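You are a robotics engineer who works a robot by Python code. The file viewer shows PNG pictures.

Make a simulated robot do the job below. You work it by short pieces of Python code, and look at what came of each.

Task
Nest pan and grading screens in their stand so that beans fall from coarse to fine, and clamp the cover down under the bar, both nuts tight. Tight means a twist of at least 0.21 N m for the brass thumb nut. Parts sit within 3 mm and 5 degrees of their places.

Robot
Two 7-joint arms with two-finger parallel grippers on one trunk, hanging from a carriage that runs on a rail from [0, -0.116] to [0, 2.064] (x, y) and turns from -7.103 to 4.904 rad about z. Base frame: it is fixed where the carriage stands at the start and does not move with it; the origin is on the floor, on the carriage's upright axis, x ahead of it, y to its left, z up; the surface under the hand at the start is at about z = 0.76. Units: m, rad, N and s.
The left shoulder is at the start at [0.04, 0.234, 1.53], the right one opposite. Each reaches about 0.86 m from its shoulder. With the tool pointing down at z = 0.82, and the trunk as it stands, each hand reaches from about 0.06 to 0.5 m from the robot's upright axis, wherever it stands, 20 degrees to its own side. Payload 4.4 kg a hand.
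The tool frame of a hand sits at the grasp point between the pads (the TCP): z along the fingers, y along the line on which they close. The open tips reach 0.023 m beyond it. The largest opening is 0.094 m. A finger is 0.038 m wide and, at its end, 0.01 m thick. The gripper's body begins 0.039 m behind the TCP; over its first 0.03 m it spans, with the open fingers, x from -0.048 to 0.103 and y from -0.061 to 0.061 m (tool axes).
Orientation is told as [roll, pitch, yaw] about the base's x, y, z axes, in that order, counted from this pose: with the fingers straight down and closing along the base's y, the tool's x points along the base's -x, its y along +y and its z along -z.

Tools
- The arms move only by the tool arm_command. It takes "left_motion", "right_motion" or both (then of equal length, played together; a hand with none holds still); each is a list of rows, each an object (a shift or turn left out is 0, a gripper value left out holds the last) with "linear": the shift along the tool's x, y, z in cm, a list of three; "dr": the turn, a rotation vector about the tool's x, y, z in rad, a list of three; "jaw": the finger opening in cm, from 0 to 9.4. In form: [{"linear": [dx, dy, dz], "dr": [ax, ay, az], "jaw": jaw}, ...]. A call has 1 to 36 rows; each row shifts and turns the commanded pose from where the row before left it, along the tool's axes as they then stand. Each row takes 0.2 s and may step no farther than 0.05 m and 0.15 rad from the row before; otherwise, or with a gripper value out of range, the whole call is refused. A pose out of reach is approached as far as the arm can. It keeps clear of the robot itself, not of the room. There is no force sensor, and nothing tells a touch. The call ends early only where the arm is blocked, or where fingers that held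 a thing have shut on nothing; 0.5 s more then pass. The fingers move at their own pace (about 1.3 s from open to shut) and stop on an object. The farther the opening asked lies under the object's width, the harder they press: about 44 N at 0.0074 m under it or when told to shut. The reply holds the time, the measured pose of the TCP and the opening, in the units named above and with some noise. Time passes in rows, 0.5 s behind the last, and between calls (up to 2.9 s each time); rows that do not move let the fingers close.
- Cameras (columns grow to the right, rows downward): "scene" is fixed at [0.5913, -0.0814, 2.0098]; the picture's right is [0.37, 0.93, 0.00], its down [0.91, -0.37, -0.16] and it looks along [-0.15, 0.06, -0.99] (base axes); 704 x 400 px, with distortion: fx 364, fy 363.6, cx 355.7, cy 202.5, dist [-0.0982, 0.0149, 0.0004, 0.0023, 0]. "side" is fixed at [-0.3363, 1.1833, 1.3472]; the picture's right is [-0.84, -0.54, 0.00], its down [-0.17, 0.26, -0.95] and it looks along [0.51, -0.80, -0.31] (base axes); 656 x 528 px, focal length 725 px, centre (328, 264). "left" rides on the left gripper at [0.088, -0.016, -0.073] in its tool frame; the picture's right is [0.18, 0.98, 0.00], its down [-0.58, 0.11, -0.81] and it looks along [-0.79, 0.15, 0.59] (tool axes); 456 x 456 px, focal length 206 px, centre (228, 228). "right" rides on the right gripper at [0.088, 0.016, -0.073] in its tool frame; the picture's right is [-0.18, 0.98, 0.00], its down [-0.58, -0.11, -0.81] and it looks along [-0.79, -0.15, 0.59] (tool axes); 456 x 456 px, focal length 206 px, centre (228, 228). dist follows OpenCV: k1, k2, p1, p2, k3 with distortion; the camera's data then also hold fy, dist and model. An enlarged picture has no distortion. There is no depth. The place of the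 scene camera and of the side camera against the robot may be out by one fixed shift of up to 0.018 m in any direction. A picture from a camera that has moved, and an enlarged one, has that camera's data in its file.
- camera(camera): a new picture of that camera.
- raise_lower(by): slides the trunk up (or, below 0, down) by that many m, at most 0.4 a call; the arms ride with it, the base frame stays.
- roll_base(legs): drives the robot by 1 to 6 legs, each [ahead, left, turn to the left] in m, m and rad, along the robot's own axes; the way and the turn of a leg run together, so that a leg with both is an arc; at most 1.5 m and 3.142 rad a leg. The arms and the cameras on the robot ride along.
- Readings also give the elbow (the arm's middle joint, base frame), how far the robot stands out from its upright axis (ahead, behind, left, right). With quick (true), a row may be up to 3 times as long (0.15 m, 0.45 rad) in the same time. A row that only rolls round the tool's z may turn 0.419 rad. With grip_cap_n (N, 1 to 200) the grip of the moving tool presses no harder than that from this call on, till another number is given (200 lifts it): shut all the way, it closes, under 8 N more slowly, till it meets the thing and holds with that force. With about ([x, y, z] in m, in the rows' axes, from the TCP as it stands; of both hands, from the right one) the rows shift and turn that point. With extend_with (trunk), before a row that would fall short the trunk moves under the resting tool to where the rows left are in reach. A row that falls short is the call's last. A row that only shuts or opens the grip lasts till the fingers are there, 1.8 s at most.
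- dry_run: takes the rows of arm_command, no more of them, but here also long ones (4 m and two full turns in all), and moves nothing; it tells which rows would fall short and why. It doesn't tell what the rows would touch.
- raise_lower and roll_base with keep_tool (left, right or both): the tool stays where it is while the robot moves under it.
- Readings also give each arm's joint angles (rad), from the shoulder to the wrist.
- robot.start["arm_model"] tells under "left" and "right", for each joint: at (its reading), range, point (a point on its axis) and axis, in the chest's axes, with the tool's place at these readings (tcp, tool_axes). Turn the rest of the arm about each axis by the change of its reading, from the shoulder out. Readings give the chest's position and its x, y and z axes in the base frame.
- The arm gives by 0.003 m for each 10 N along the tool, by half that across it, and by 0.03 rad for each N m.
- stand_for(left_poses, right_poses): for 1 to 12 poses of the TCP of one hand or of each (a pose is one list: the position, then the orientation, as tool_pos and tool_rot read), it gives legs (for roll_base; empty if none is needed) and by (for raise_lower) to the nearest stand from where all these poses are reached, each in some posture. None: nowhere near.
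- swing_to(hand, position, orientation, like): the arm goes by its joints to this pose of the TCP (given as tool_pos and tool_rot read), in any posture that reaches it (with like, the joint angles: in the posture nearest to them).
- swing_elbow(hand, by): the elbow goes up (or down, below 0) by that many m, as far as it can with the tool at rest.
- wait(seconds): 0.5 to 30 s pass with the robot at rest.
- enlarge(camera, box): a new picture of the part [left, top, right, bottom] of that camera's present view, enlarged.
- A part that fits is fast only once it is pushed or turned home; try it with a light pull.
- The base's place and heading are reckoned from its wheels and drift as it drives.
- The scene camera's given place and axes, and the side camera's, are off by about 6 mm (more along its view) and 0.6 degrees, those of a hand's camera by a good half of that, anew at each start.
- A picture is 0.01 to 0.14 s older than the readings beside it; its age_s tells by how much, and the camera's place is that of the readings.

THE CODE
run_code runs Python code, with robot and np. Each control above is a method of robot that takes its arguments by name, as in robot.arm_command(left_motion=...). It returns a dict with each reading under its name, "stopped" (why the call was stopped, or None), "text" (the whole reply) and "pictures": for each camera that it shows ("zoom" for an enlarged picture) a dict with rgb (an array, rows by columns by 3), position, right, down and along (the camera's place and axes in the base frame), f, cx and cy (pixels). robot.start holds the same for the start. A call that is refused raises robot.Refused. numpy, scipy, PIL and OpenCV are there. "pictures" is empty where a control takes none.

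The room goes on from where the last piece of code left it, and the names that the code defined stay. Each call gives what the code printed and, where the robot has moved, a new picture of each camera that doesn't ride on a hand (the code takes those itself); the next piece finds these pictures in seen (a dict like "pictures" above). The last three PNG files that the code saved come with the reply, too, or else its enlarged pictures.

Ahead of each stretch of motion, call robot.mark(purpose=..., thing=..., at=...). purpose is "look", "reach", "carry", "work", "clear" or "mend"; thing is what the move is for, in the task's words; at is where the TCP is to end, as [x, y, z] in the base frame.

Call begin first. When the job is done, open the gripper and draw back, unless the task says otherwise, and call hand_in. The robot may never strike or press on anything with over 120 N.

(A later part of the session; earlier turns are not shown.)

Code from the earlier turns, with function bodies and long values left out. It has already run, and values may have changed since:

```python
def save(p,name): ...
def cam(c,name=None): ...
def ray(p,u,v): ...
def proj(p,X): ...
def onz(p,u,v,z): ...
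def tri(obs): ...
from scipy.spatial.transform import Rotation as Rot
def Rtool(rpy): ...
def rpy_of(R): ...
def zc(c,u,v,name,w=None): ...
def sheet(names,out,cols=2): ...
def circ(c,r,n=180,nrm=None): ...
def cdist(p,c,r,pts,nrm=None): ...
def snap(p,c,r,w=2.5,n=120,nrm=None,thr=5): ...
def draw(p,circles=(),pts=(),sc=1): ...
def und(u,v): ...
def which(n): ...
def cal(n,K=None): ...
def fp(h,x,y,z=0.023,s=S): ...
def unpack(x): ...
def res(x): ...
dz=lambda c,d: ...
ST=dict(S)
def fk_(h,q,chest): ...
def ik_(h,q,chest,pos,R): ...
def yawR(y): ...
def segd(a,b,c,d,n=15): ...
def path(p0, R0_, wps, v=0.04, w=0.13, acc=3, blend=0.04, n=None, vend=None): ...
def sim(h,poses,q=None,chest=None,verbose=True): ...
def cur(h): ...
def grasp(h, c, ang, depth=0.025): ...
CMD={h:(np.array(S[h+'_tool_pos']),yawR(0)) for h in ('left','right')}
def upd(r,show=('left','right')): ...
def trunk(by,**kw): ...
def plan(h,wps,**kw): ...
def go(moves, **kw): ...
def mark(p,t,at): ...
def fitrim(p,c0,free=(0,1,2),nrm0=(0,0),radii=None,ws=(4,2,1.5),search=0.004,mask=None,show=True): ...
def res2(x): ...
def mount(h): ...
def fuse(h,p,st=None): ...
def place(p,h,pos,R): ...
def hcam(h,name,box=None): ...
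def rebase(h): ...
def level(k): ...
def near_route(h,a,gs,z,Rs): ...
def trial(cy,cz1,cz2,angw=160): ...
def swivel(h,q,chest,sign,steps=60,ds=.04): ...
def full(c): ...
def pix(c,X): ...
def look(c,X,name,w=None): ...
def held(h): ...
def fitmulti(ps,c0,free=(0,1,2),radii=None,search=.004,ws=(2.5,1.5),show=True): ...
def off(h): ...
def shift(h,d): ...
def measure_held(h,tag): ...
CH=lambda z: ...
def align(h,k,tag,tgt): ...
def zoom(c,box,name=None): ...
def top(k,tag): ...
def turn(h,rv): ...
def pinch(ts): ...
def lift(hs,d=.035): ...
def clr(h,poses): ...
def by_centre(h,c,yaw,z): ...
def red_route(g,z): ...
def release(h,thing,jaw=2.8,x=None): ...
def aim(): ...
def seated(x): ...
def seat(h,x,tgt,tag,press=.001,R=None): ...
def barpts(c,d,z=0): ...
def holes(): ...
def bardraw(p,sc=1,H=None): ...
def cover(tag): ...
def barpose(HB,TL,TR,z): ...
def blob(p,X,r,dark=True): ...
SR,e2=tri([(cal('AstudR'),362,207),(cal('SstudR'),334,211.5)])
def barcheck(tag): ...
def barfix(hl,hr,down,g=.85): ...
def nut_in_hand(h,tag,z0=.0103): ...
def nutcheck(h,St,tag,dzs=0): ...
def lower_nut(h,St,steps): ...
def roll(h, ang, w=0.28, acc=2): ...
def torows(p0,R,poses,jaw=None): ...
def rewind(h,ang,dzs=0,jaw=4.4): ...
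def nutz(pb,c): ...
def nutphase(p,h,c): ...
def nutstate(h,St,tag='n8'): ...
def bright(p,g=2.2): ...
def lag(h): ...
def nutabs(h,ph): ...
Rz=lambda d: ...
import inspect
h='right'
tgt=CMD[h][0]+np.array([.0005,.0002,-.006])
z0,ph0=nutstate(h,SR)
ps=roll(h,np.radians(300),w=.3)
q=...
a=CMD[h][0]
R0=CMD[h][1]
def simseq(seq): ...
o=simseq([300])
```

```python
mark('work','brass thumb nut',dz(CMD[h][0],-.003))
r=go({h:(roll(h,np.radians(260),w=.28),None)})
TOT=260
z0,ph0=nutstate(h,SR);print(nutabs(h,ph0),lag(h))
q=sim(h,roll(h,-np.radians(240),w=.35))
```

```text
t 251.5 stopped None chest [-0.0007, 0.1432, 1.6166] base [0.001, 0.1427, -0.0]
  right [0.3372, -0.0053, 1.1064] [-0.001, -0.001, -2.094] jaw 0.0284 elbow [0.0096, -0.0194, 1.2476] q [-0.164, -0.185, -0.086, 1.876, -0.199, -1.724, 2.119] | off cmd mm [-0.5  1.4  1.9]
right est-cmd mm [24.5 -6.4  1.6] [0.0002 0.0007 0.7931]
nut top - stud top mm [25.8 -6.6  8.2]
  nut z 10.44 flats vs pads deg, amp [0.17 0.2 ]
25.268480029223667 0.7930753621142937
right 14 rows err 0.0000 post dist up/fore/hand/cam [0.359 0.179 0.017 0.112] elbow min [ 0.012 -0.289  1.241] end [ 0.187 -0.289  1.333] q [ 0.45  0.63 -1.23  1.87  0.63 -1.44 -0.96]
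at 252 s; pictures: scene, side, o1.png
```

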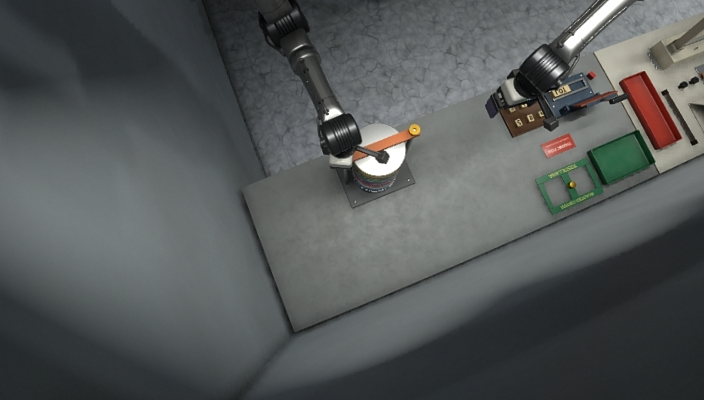

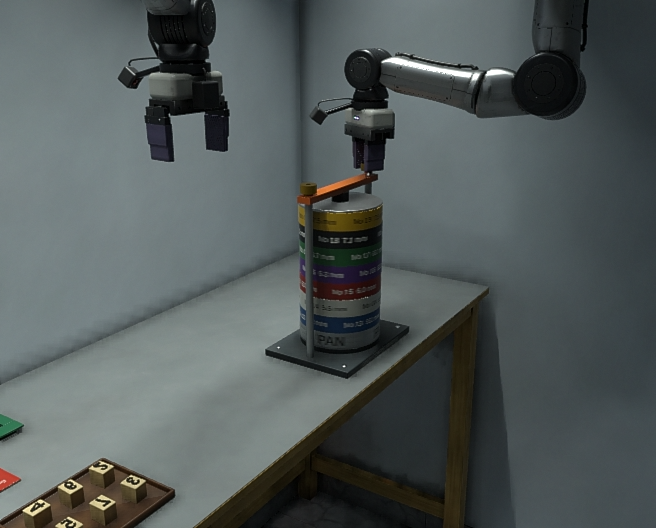

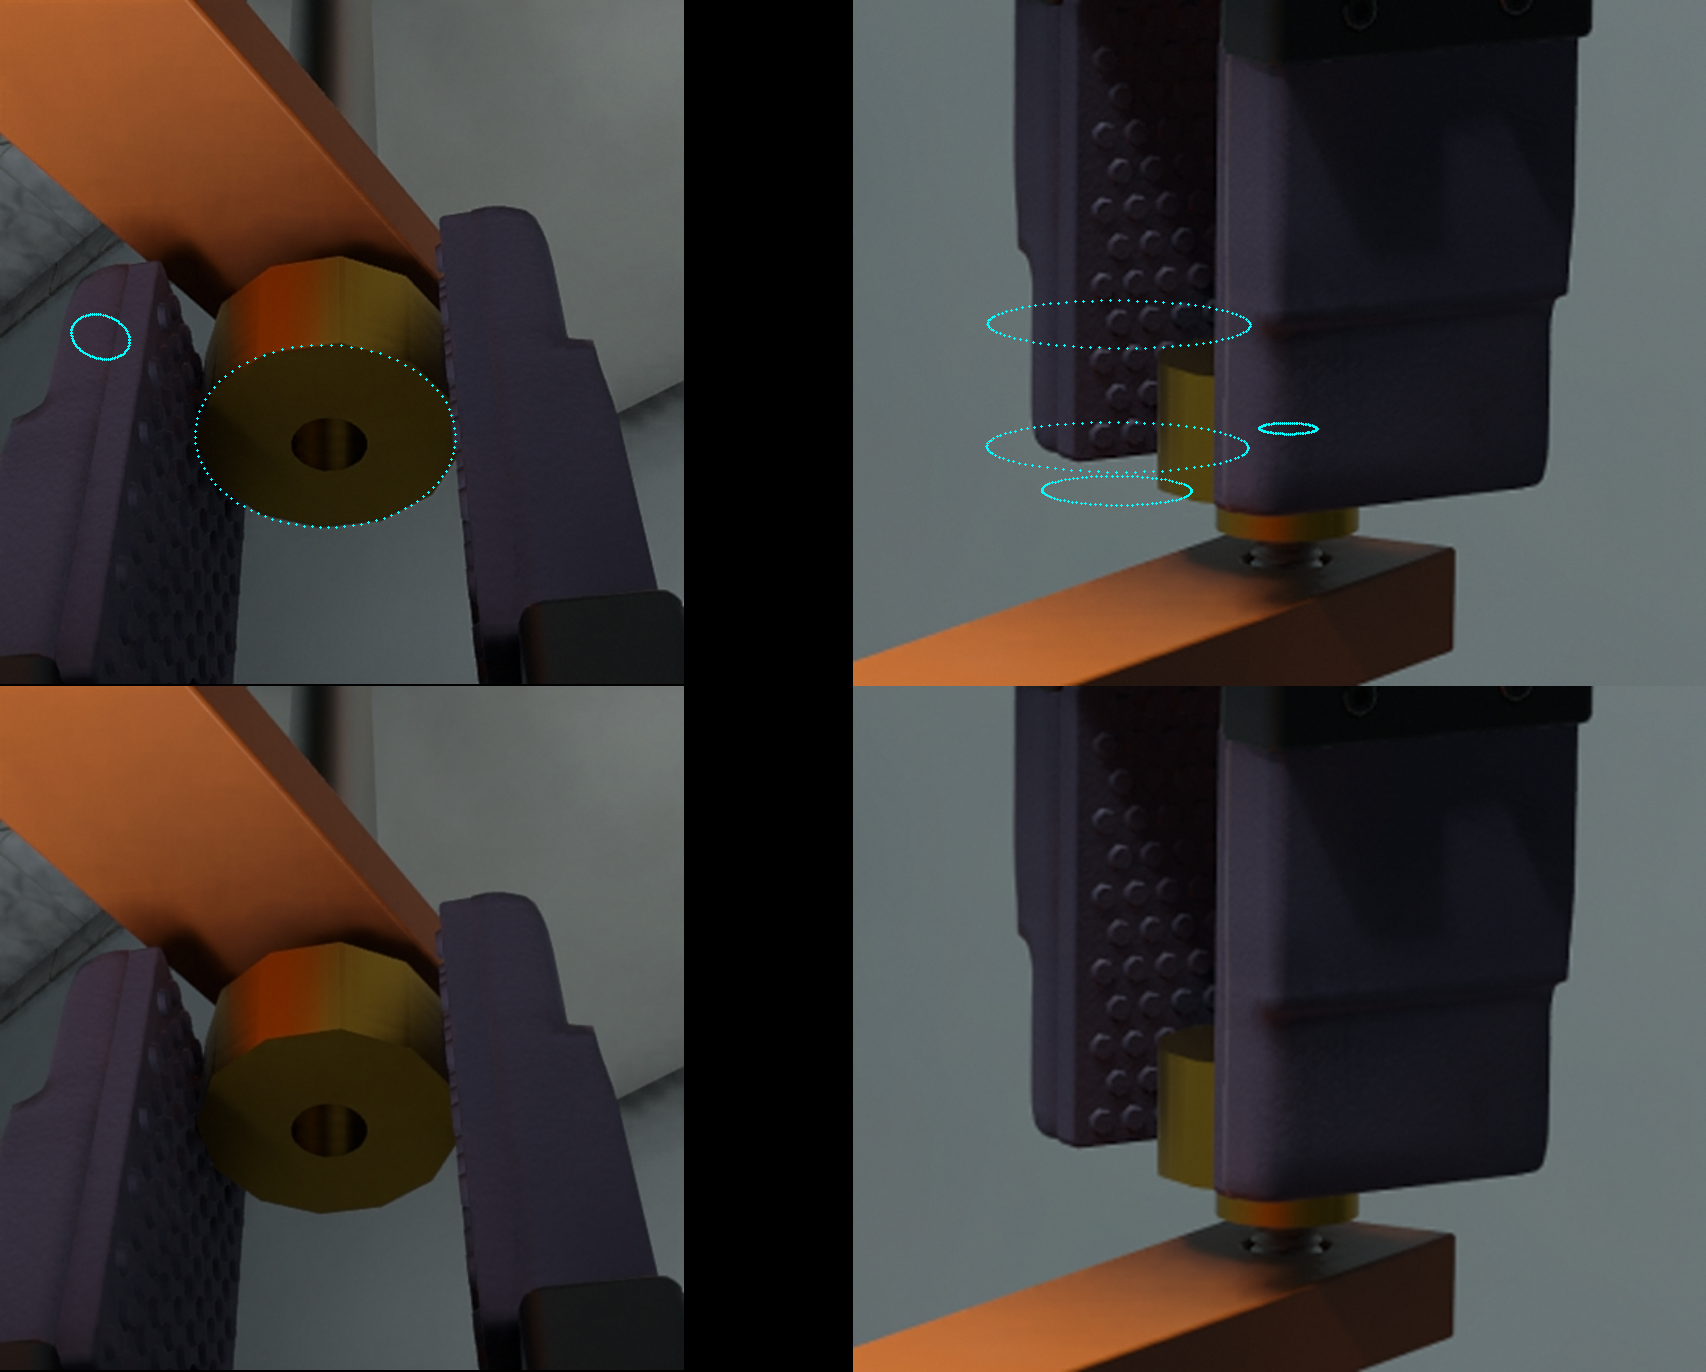

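```python
for d in (180,210,240): q=sim(h,roll(h,-np.radians(d),w=.35))
print(ST['text'])
```

```text
right 11 rows err 0.0000 post dist up/fore/hand/cam [0.359 0.179 0.017 0.112] elbow min [ 0.012 -0.263  1.241] end [ 0.137 -0.263  1.297] q [ 0.24  0.54 -0.94  1.87  0.51 -1.56 -0.09]
right 13 rows err 0.0001 post dist up/fore/hand/cam [0.359 0.179 0.017 0.112] elbow min [ 0.012 -0.279  1.241] end [ 0.163 -0.279  1.315] q [ 0.34  0.6  -1.09  1.87  0.58 -1.5  -0.52]
right 14 rows err 0.0000 post dist up/fore/hand/cam [0.359 0.179 0.017 0.112] elbow min [ 0.012 -0.289  1.241] end [ 0.187 -0.289  1.333] q [ 0.45  0.63 -1.23  1.87  0.63 -1.44 -0.96]
time_s: 251.5
left_tool_pos: [0.3885, 0.4209, 1.1918]
left_tool_rot: [-0.001, -0.001, 3.066]
left_grip_width: 0.0934
left_joint angles: [1.339, 0.93, -2.108, 1.979, 1.089, -0.99, -1.981]
left_elbow: [0.2761, 0.6607, 1.5437]
right_tool_pos: [0.3372, -0.0053, 1.1064]
right_tool_rot: [-0.001, -0.001, -2.094]
right_grip_width: 0.0284
right_joint angles: [-0.164, -0.185, -0.086, 1.876, -0.199, -1.724, 2.119]
right_elbow: [0.0096, -0.0194, 1.2476]
right joints allow a turn about the tool's z of: [0.0, -6.283]
trunk travel left (down, up): [-0.754, 0.016]
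robot x, y, heading: [0.001, 0.1427, -0.0]
stands out: [0.505, 0.094, 0.599, 0.301]
chest position: [-0.0007, 0.1432, 1.6166]
chest axes: [[1.0, 0.0001, 0.0001], [-0.0001, 1.0, 0.0], [-0.0001, 0.0, 1.0]]
at 252 s; pictures: none, as the robot has not moved
```

```python
p=hcam(h,'Rt',[158,110,298,250]);off(h)
```

```text
right est-cmd mm [24.5 -6.4  1.6] [0.0002 0.0007 0.7931]
at 252 s; pictures: 480_zoom.png
```

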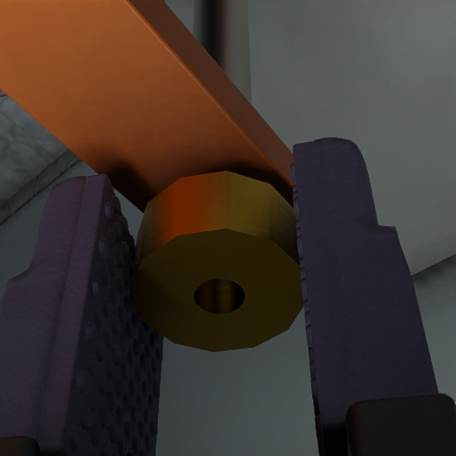

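```python
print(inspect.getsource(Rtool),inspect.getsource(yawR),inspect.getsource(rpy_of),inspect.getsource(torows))
R0=np.diag([-1.,1,-1])
p=hcam(h,'Rt',[158,110,298,250]);off(h);print(np.degrees(rpy_of(CMD[h][1])))
```

```text
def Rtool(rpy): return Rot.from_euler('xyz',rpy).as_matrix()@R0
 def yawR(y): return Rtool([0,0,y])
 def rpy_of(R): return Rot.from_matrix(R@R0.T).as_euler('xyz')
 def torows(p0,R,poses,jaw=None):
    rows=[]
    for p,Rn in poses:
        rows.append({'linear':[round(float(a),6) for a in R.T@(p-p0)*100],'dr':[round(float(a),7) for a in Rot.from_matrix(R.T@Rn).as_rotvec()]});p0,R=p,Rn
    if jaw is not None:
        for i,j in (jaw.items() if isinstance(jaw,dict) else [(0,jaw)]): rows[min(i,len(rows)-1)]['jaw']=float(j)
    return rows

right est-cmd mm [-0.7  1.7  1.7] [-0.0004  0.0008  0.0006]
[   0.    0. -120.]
at 252 s; pictures: 481_zoom.png
```

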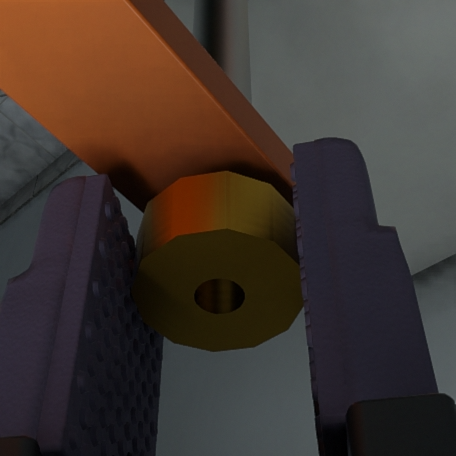

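```python
rewind(h,np.radians(210),0)
z0,ph0=nutstate(h,SR);print(nutabs(h,ph0),lag(h),ST['stands out'],ST["right joints allow a turn about the tool's z of"])
r=go({h:(roll(h,np.radians(240),w=.3),None)});TOT+=240
z0,ph0=nutstate(h,SR);print(TOT,nutabs(h,ph0),lag(h))
for d in (210,240): q=sim(h,roll(h,-np.radians(d),w=.35))
```

```text
t 252.5 stopped None chest [-0.0008, 0.1432, 1.6167] base [0.001, 0.1426, -0.0]
  right [0.3374, -0.0039, 1.105] [-0.001, -0.001, -2.096] jaw 0.0435 elbow [0.0096, -0.0194, 1.2476] q [-0.164, -0.187, -0.084, 1.873, -0.199, -1.721, 2.119] | off cmd mm [-0.3  2.8  0.5]
t 255.6 stopped None chest [0.0007, 0.1433, 1.6165] base [0.001, 0.1426, -0.0]
  right [0.338, -0.0058, 1.1046] [0.001, 0.003, 1.576] jaw 0.0435 elbow [0.1627, -0.2752, 1.315] q [0.344, 0.593, -1.093, 1.869, 0.571, -1.503, -0.518] | off cmd mm [0.3 0.9 0.1]
t 256.7 stopped None chest [0.0005, 0.1434, 1.6165] base [0.001, 0.1427, -0.0]
  right [0.3376, -0.0057, 1.1044] [0.003, 0.003, 1.569] jaw 0.0286 elbow [0.1627, -0.2752, 1.315] q [0.342, 0.592, -1.091, 1.869, 0.572, -1.504, -0.515] | off cmd mm [-0.1  1.  -0.1]
right est-cmd mm [-0.8  1.5 -0.4] [-0.0023  0.0013 -0.0021]
nut top - stud top mm [0.5 1.7 6.1]
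  nut z 7.97 flats vs pads deg, amp [0.24 0.19]
29.640261368155365 -0.0020846124026789787 [0.505, 0.094, 0.599, 0.498] [3.665, -3.316]
t 260.4 stopped None chest [0.0007, 0.1434, 1.6161] base [0.001, 0.1426, -0.0]
  right [0.3369, -0.0046, 1.1021] [0.002, -0.002, -2.618] jaw 0.0284 elbow [0.0099, -0.0214, 1.2491] q [-0.164, -0.178, -0.091, 1.869, -0.194, -1.716, 2.651] | off cmd mm [-0.8  2.1 -2.4]
right est-cmd mm [-0.6  1.5 -2.6] [-0.0026  0.0001 -0.0006]
nut top - stud top mm [0.5 1.4 3.9]
  nut z 5.8 flats vs pads deg, amp [-0.05  0.2 ]
500 0.019882655149615402 -0.0005674937741087207
right 13 rows err 0.0001 post dist up/fore/hand/cam [0.359 0.179 0.017 0.112] elbow min [ 0.012 -0.28   1.241] end [ 0.164 -0.28   1.316] q [ 0.35  0.6  -1.1   1.87  0.58 -1.5   0.01]
right 14 rows err 0.0000 post dist up/fore/hand/cam [0.359 0.179 0.017 0.112] elbow min [ 0.012 -0.29   1.241] end [ 0.188 -0.29   1.334] q [ 0.45  0.64 -1.24  1.87  0.63 -1.44 -0.43]
at 260 s; pictures: scene, side, o1.png
```

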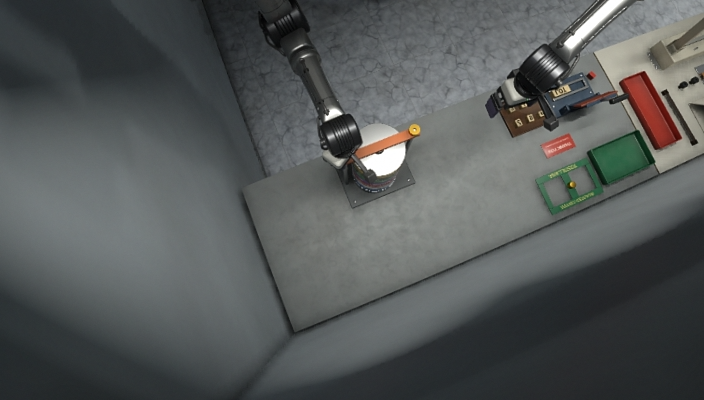

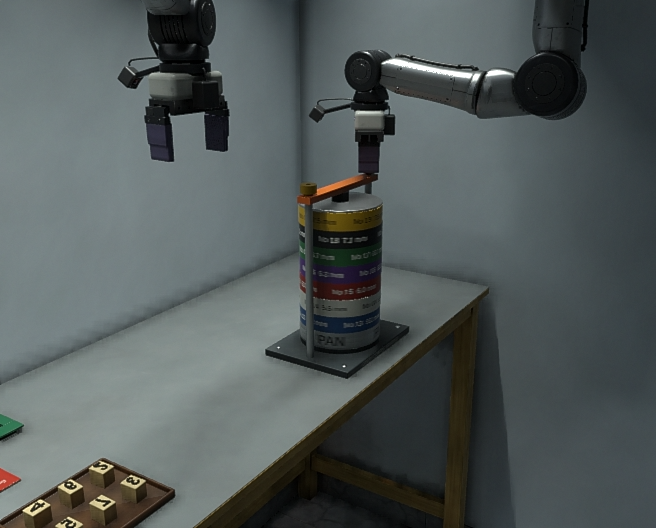

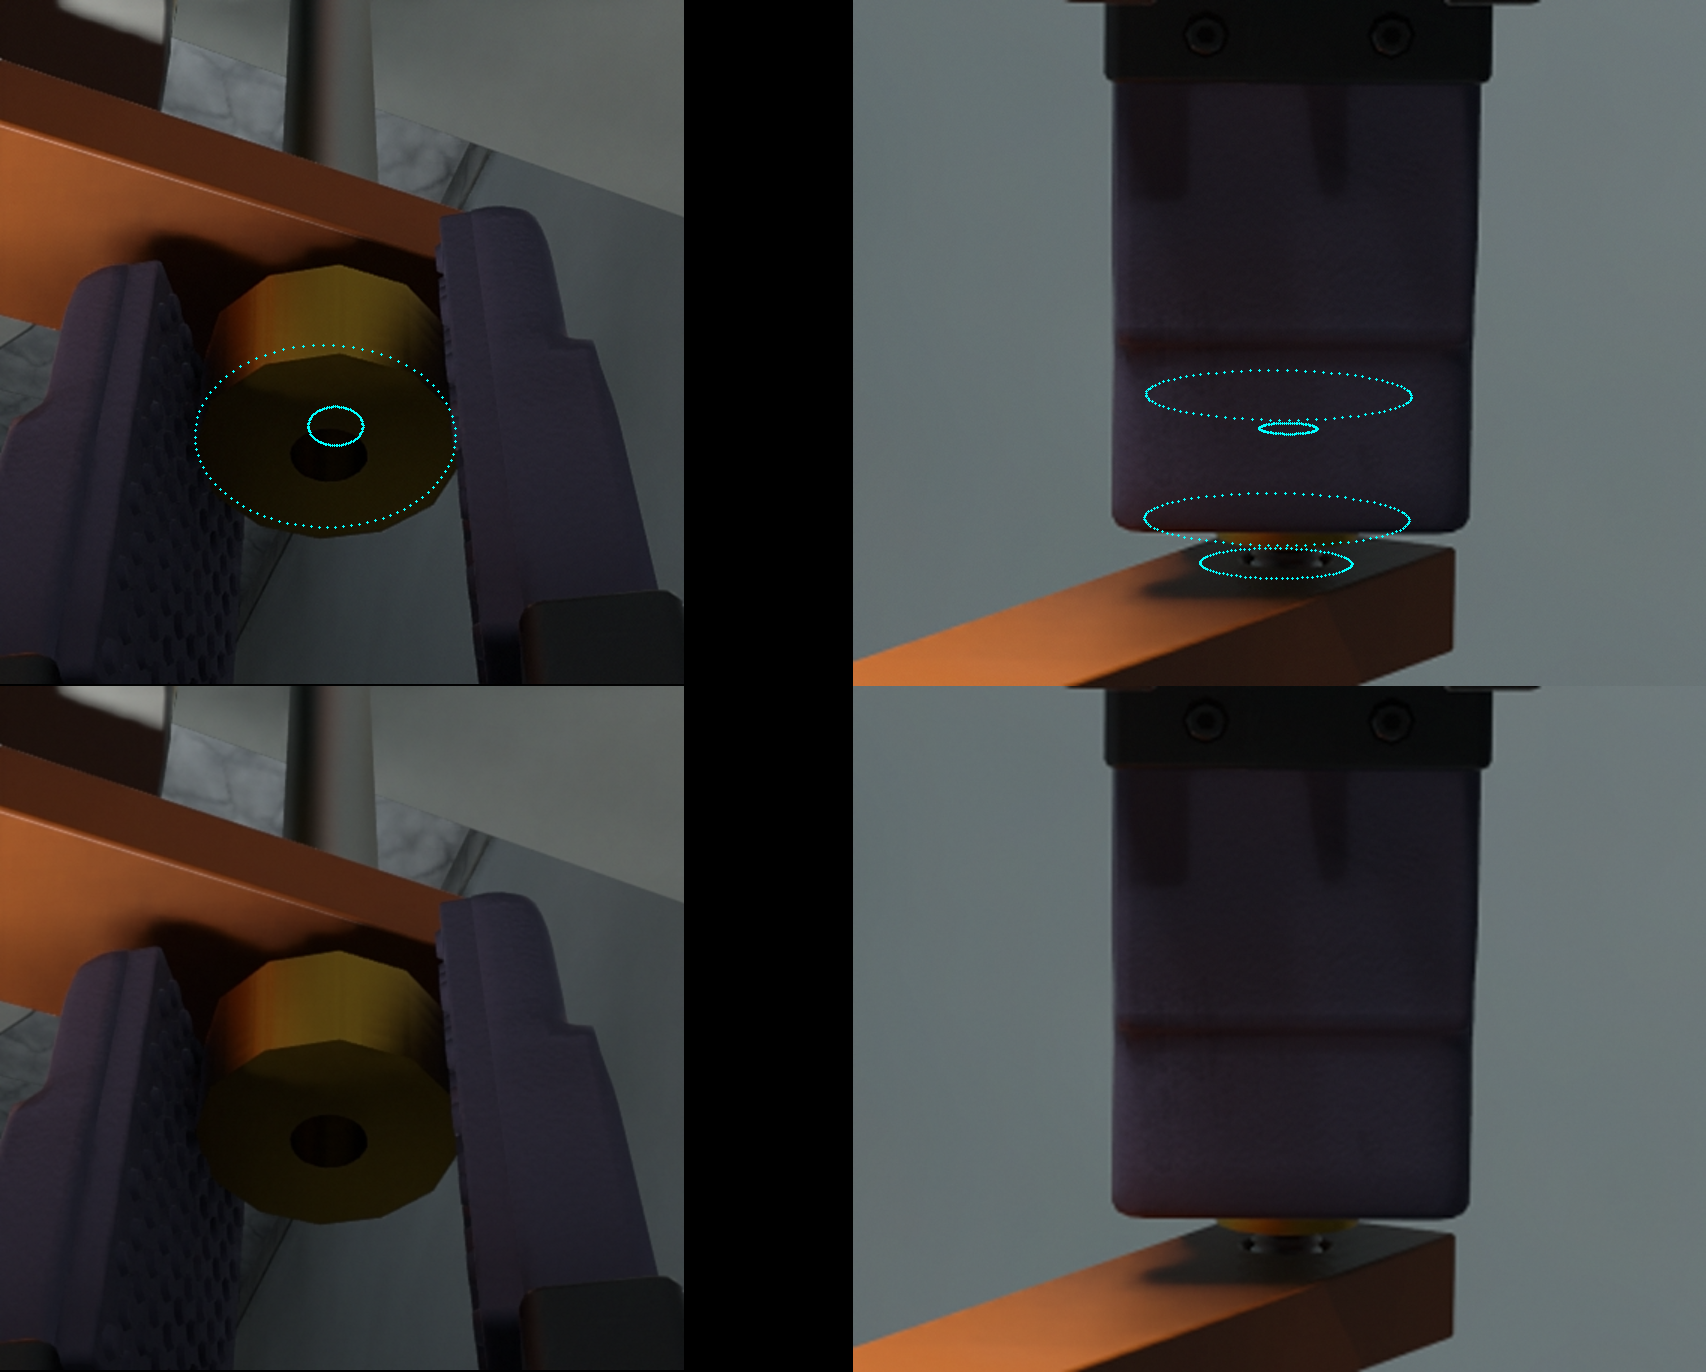

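```python
rewind(h,np.radians(210),0)
z0,ph0=nutstate(h,SR);print(nutabs(h,ph0),lag(h),ST['stands out'])
import shutil;shutil.copy('o1.png','o2.png')
r=go({h:(roll(h,np.radians(210),w=.3),None)});TOT+=210
z0,ph0=nutstate(h,SR);print(TOT,nutabs(h,ph0),lag(h))
for d in (210,): q=sim(h,roll(h,-np.radians(d),w=.35))
```

```text
t 261.1 stopped None chest [0.0007, 0.1434, 1.6161] base [0.001, 0.1427, -0.0]
  right [0.3377, -0.0062, 1.105] [0.002, 0.0, -2.618] jaw 0.0437 elbow [0.0099, -0.0214, 1.2491] q [-0.164, -0.18, -0.091, 1.871, -0.195, -1.719, 2.651] | off cmd mm [0.  0.5 0.5]
t 264.2 stopped None chest [0.0007, 0.1434, 1.6165] base [0.001, 0.1426, -0.0]
  right [0.3374, -0.0062, 1.1037] [-0.003, -0.001, 1.046] jaw 0.0437 elbow [0.1643, -0.2785, 1.3125] q [0.344, 0.595, -1.096, 1.871, 0.569, -1.499, 0.012] | off cmd mm [-0.3  0.5 -0.8]
t 265.3 stopped None chest [0.0007, 0.1434, 1.6165] base [0.001, 0.1427, -0.0]
  right [0.3371, -0.0061, 1.1037] [-0.003, 0.0, 1.047] jaw 0.0285 elbow [0.1643, -0.2785, 1.3125] q [0.344, 0.595, -1.096, 1.871, 0.571, -1.499, 0.01] | off cmd mm [-0.6  0.6 -0.8]
right est-cmd mm [-0.5  1.1 -1.3] [-0.0011 -0.0025  0.0005]
nut top - stud top mm [1.  1.3 5.3]
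  nut z 7.94 flats vs pads deg, amp [0.24 0.2 ]
29.78262290827469 0.0004642714558267679 [0.505, 0.094, 0.599, 0.499]
t 269.1 stopped None chest [-0.0005, 0.1417, 1.6171] base [0.001, 0.1426, -0.0]
  right [0.3371, -0.0043, 1.1033] [-0.001, -0.002, -2.618] jaw 0.0284 elbow [0.0117, -0.0249, 1.2458] q [-0.162, -0.175, -0.094, 1.869, -0.19, -1.719, 2.655] | off cmd mm [-0.6  2.4 -1.2]
right est-cmd mm [-0.8  1.4 -1.2] [-0.0008  0.0017 -0.0003]
nut top - stud top mm [0.3 1.4 5.3]
  nut z 8.88 flats vs pads deg, amp [-0.07  0.2 ]
710 0.05618465376917925 -0.0002601089528773871
right 13 rows err 0.0001 post dist up/fore/hand/cam [0.36  0.179 0.017 0.112] elbow min [ 0.013 -0.28   1.242] end [ 0.165 -0.28   1.316] q [ 0.35  0.6  -1.1   1.87  0.58 -1.5   0.01]
at 269 s; pictures: scene, side, o2.png, o1.png
```

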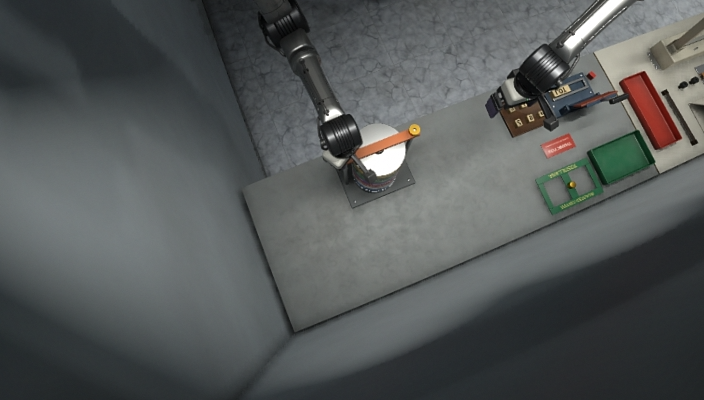

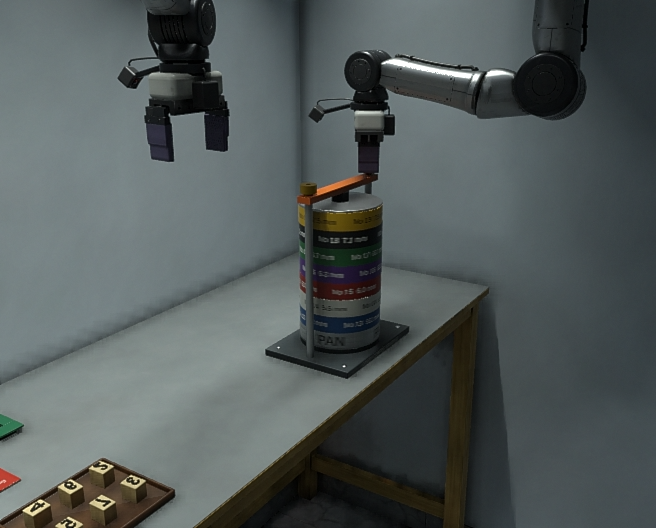

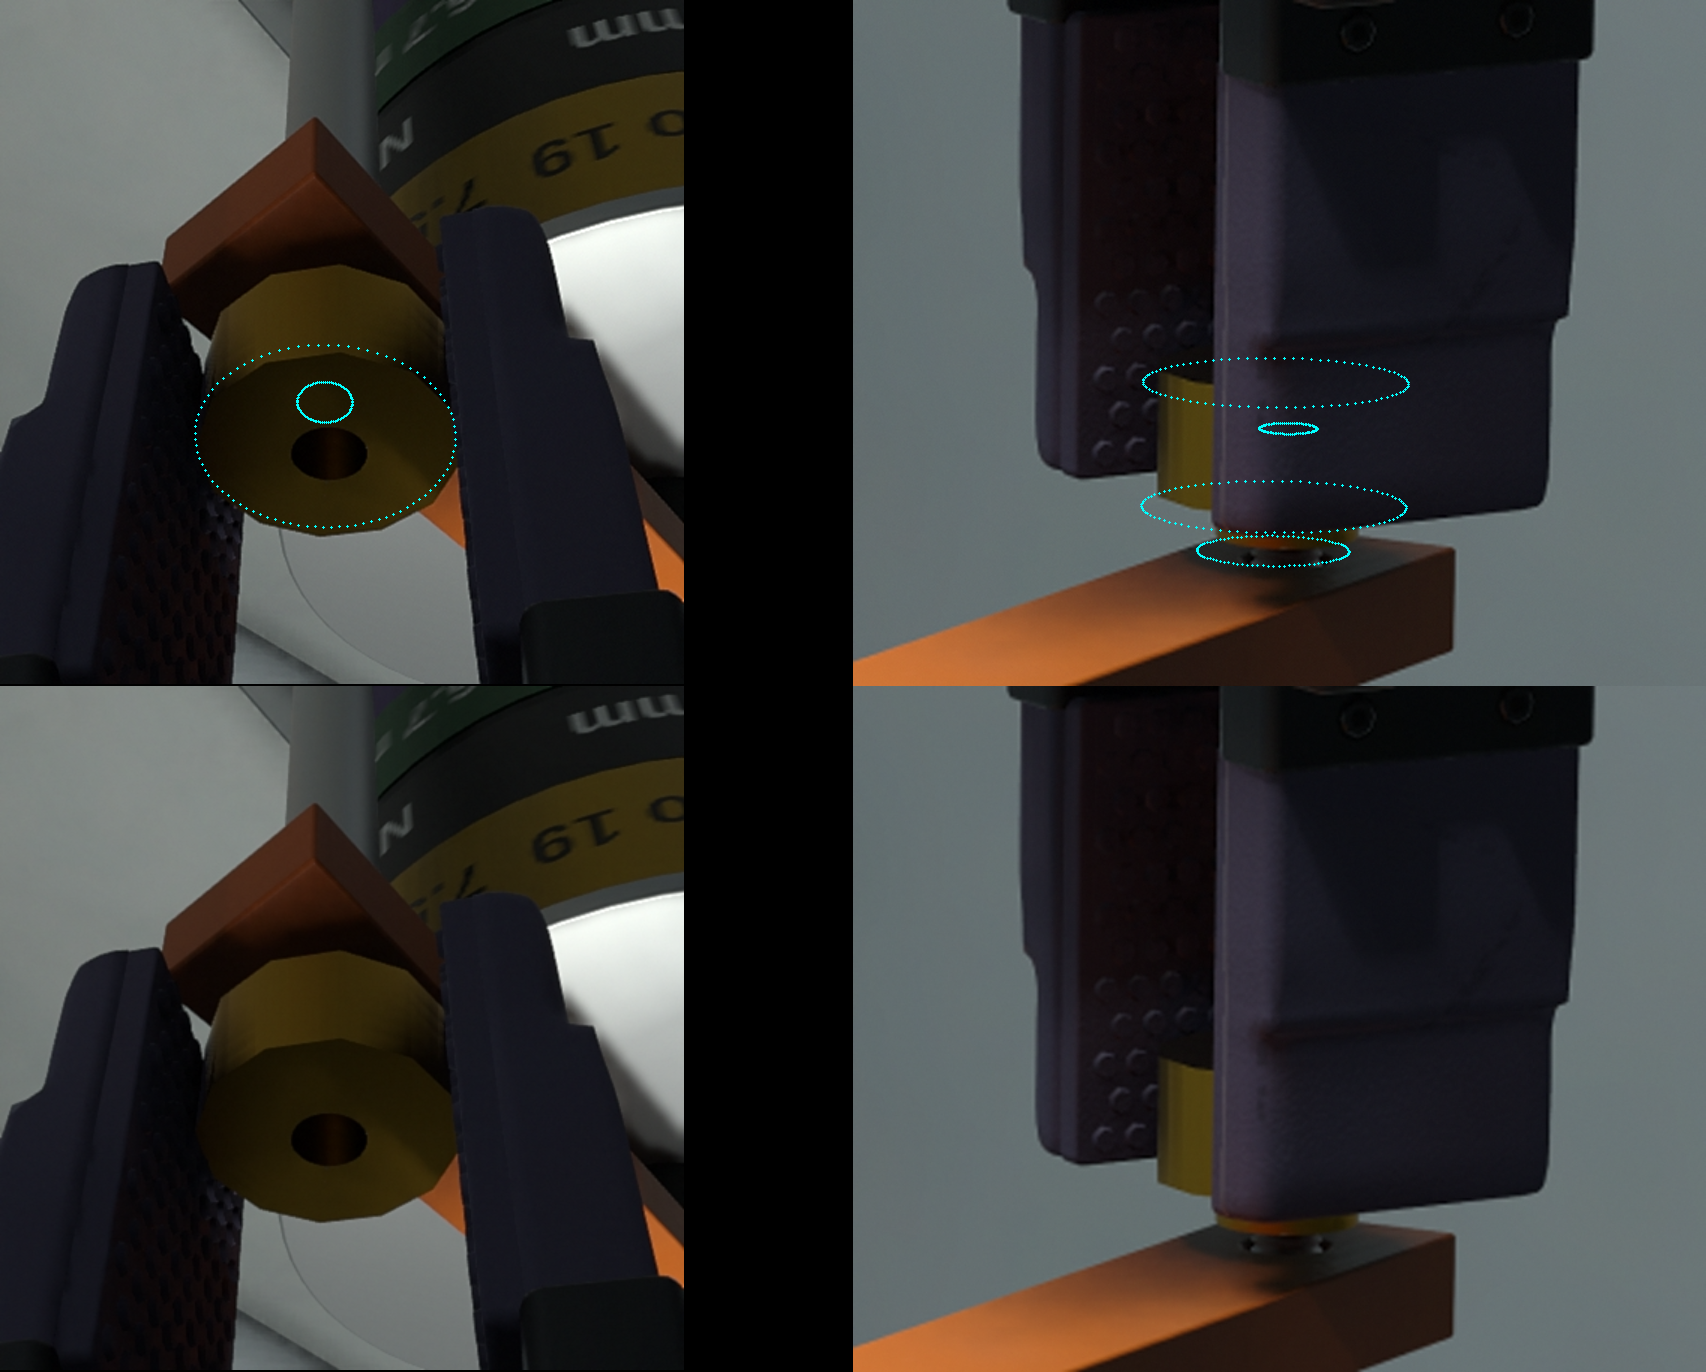

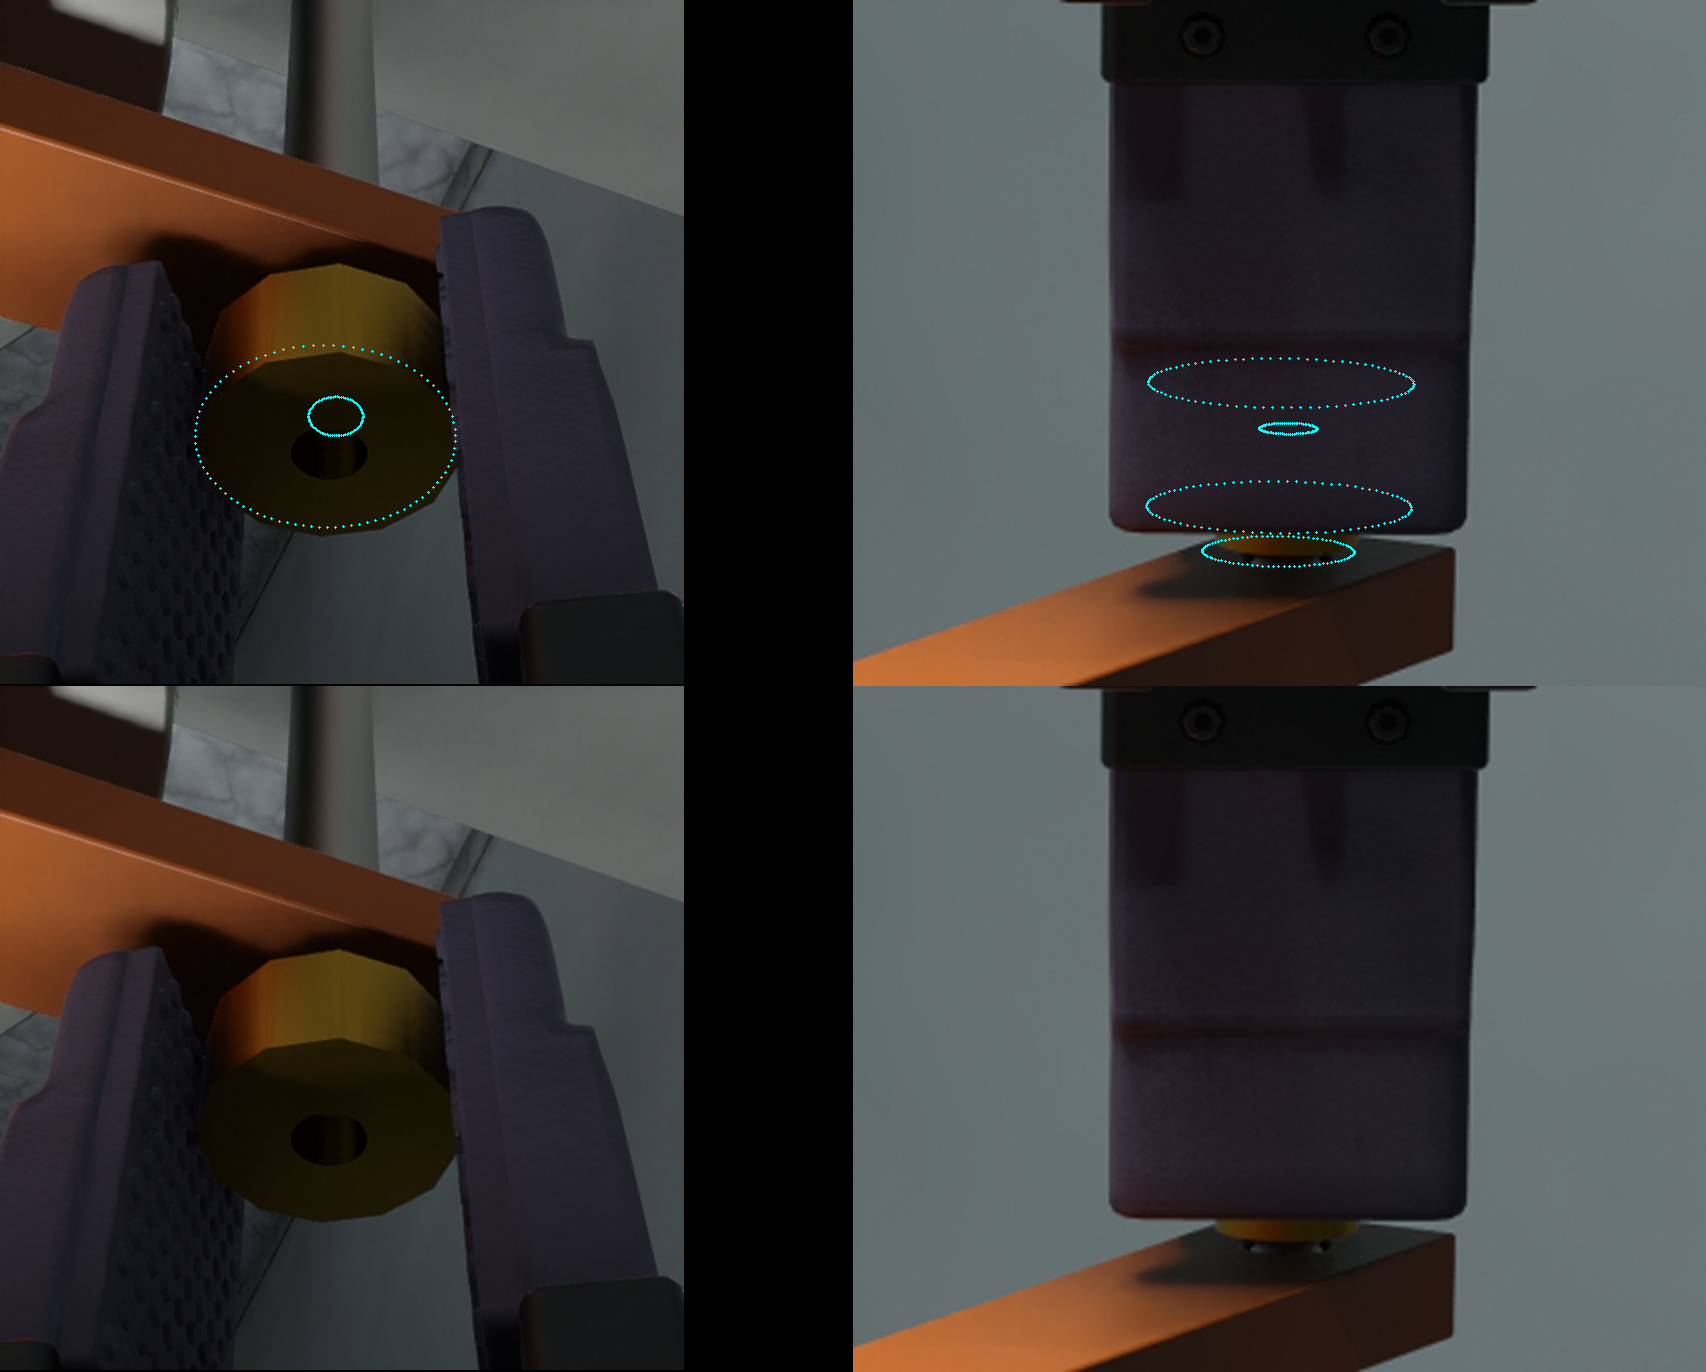

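```python
for k in range(2):
    rewind(h,np.radians(210),-.0006)
    print(ST['stands out']);assert ST['right_elbow'][1]>-.286
    r=go({h:(roll(h,np.radians(210),w=.3),None)});TOT+=210
    z0,ph0=nutstate(h,SR);print(TOT,nutabs(h,ph0),lag(h))
    if r['stopped'] or abs(ph0)>1.5 or lag(h)>.008: break
q=sim(h,roll(h,-np.radians(210),w=.35))
```

```text
t 270.7 stopped None chest [-0.0005, 0.1417, 1.6171] base [0.001, 0.1426, -0.0]
  right [0.3359, -0.005, 1.1028] [-0.001, -0.002, -2.616] jaw 0.0434 elbow [0.0102, -0.0251, 1.248] q [-0.164, -0.176, -0.094, 1.871, -0.192, -1.719, 2.655] | off cmd mm [-1.8  1.7 -1.1]
t 273.8 stopped None chest [0.0005, 0.142, 1.6178] base [0.001, 0.1426, -0.0]
  right [0.3358, -0.0051, 1.1025] [-0.007, 0.001, 1.047] jaw 0.0434 elbow [0.1629, -0.276, 1.3138] q [0.339, 0.592, -1.094, 1.869, 0.562, -1.501, 0.01] | off cmd mm [-1.9  1.6 -1.4]
t 275.1 stopped None chest [0.0007, 0.142, 1.6178] base [0.001, 0.1426, -0.0]
  right [0.3371, -0.0043, 1.1048] [-0.004, 0.0, 1.048] jaw 0.0285 elbow [0.1626, -0.2788, 1.3147] q [0.34, 0.593, -1.093, 1.869, 0.567, -1.503, 0.009] | off cmd mm [-0.6  2.4  0.9]
[0.505, 0.094, 0.599, 0.498]
t 279.0 stopped None chest [0.0005, 0.1421, 1.6176] base [0.001, 0.1426, -0.0]
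  right [0.3363, -0.0067, 1.1032] [-0.001, -0.003, -2.616] jaw 0.0283 elbow [0.0089, -0.027, 1.2488] q [-0.162, -0.164, -0.101, 1.868, -0.182, -1.719, 2.665] | off cmd mm [-1.4 -0.  -0.7]
right est-cmd mm [-1.1  0.2 -0.7] [-0.0012  0.002   0.0006]
nut top - stud top mm [0.  0.1 5.3]
  nut z 9.28 flats vs pads deg, amp [-0.06  0.2 ]
920 0.09691383228121708 0.0006004051089373552
t 280.7 stopped None chest [0.0005, 0.1421, 1.6177] base [0.001, 0.1426, -0.0]
  right [0.3365, -0.0066, 1.1033] [-0.001, -0.003, -2.616] jaw 0.0436 elbow [0.0089, -0.027, 1.2488] q [-0.162, -0.166, -0.101, 1.868, -0.182, -1.719, 2.663] | off cmd mm [-1.2  0.1  0. ]
t 283.7 stopped None chest [-0.0002, 0.1428, 1.6162] base [0.001, 0.1426, -0.0]
  right [0.3357, -0.0061, 1.1046] [-0.006, 0.001, 1.053] jaw 0.0436 elbow [0.1623, -0.2822, 1.3143] q [0.347, 0.6, -1.103, 1.873, 0.571, -1.496, 0.01] | off cmd mm [-2.   0.6  1.3]
t 284.8 stopped None chest [-0.0002, 0.1428, 1.6162] base [0.001, 0.1426, -0.0]
  right [0.3357, -0.0061, 1.1046] [-0.005, -0.001, 1.047] jaw 0.0286 elbow [0.1623, -0.2822, 1.3143] q [0.346, 0.599, -1.101, 1.873, 0.571, -1.496, 0.014] | off cmd mm [-2.   0.6  1.3]
[0.505, 0.094, 0.599, 0.5]
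t 288.2 stopped None chest [0.0002, 0.1431, 1.6163] base [0.001, 0.1426, -0.0]
  right [0.3374, -0.0053, 1.1025] [0.002, 0.0, -2.622] jaw 0.0286 elbow [0.0105, -0.0236, 1.2468] q [-0.162, -0.166, -0.099, 1.868, -0.183, -1.717, 2.669] | off cmd mm [-0.3  1.4 -0.8]
right est-cmd mm [ 0.5  1.2 -0.6] [-0.0012 -0.0009 -0.0045]
nut top - stud top mm [1.6 1.1 4.7]
  nut z 8.43 flats vs pads deg, amp [-0.33  0.19]
1130 0.07721677180327902 -0.004459547525404089
right 13 rows err 0.0001 post dist up/fore/hand/cam [0.359 0.178 0.016 0.111] elbow min [ 0.013 -0.28   1.241] end [ 0.166 -0.28   1.317] q [ 0.36  0.6  -1.11  1.87  0.58 -1.49  0.02]
at 288 s; pictures: scene, side, o1.png
```

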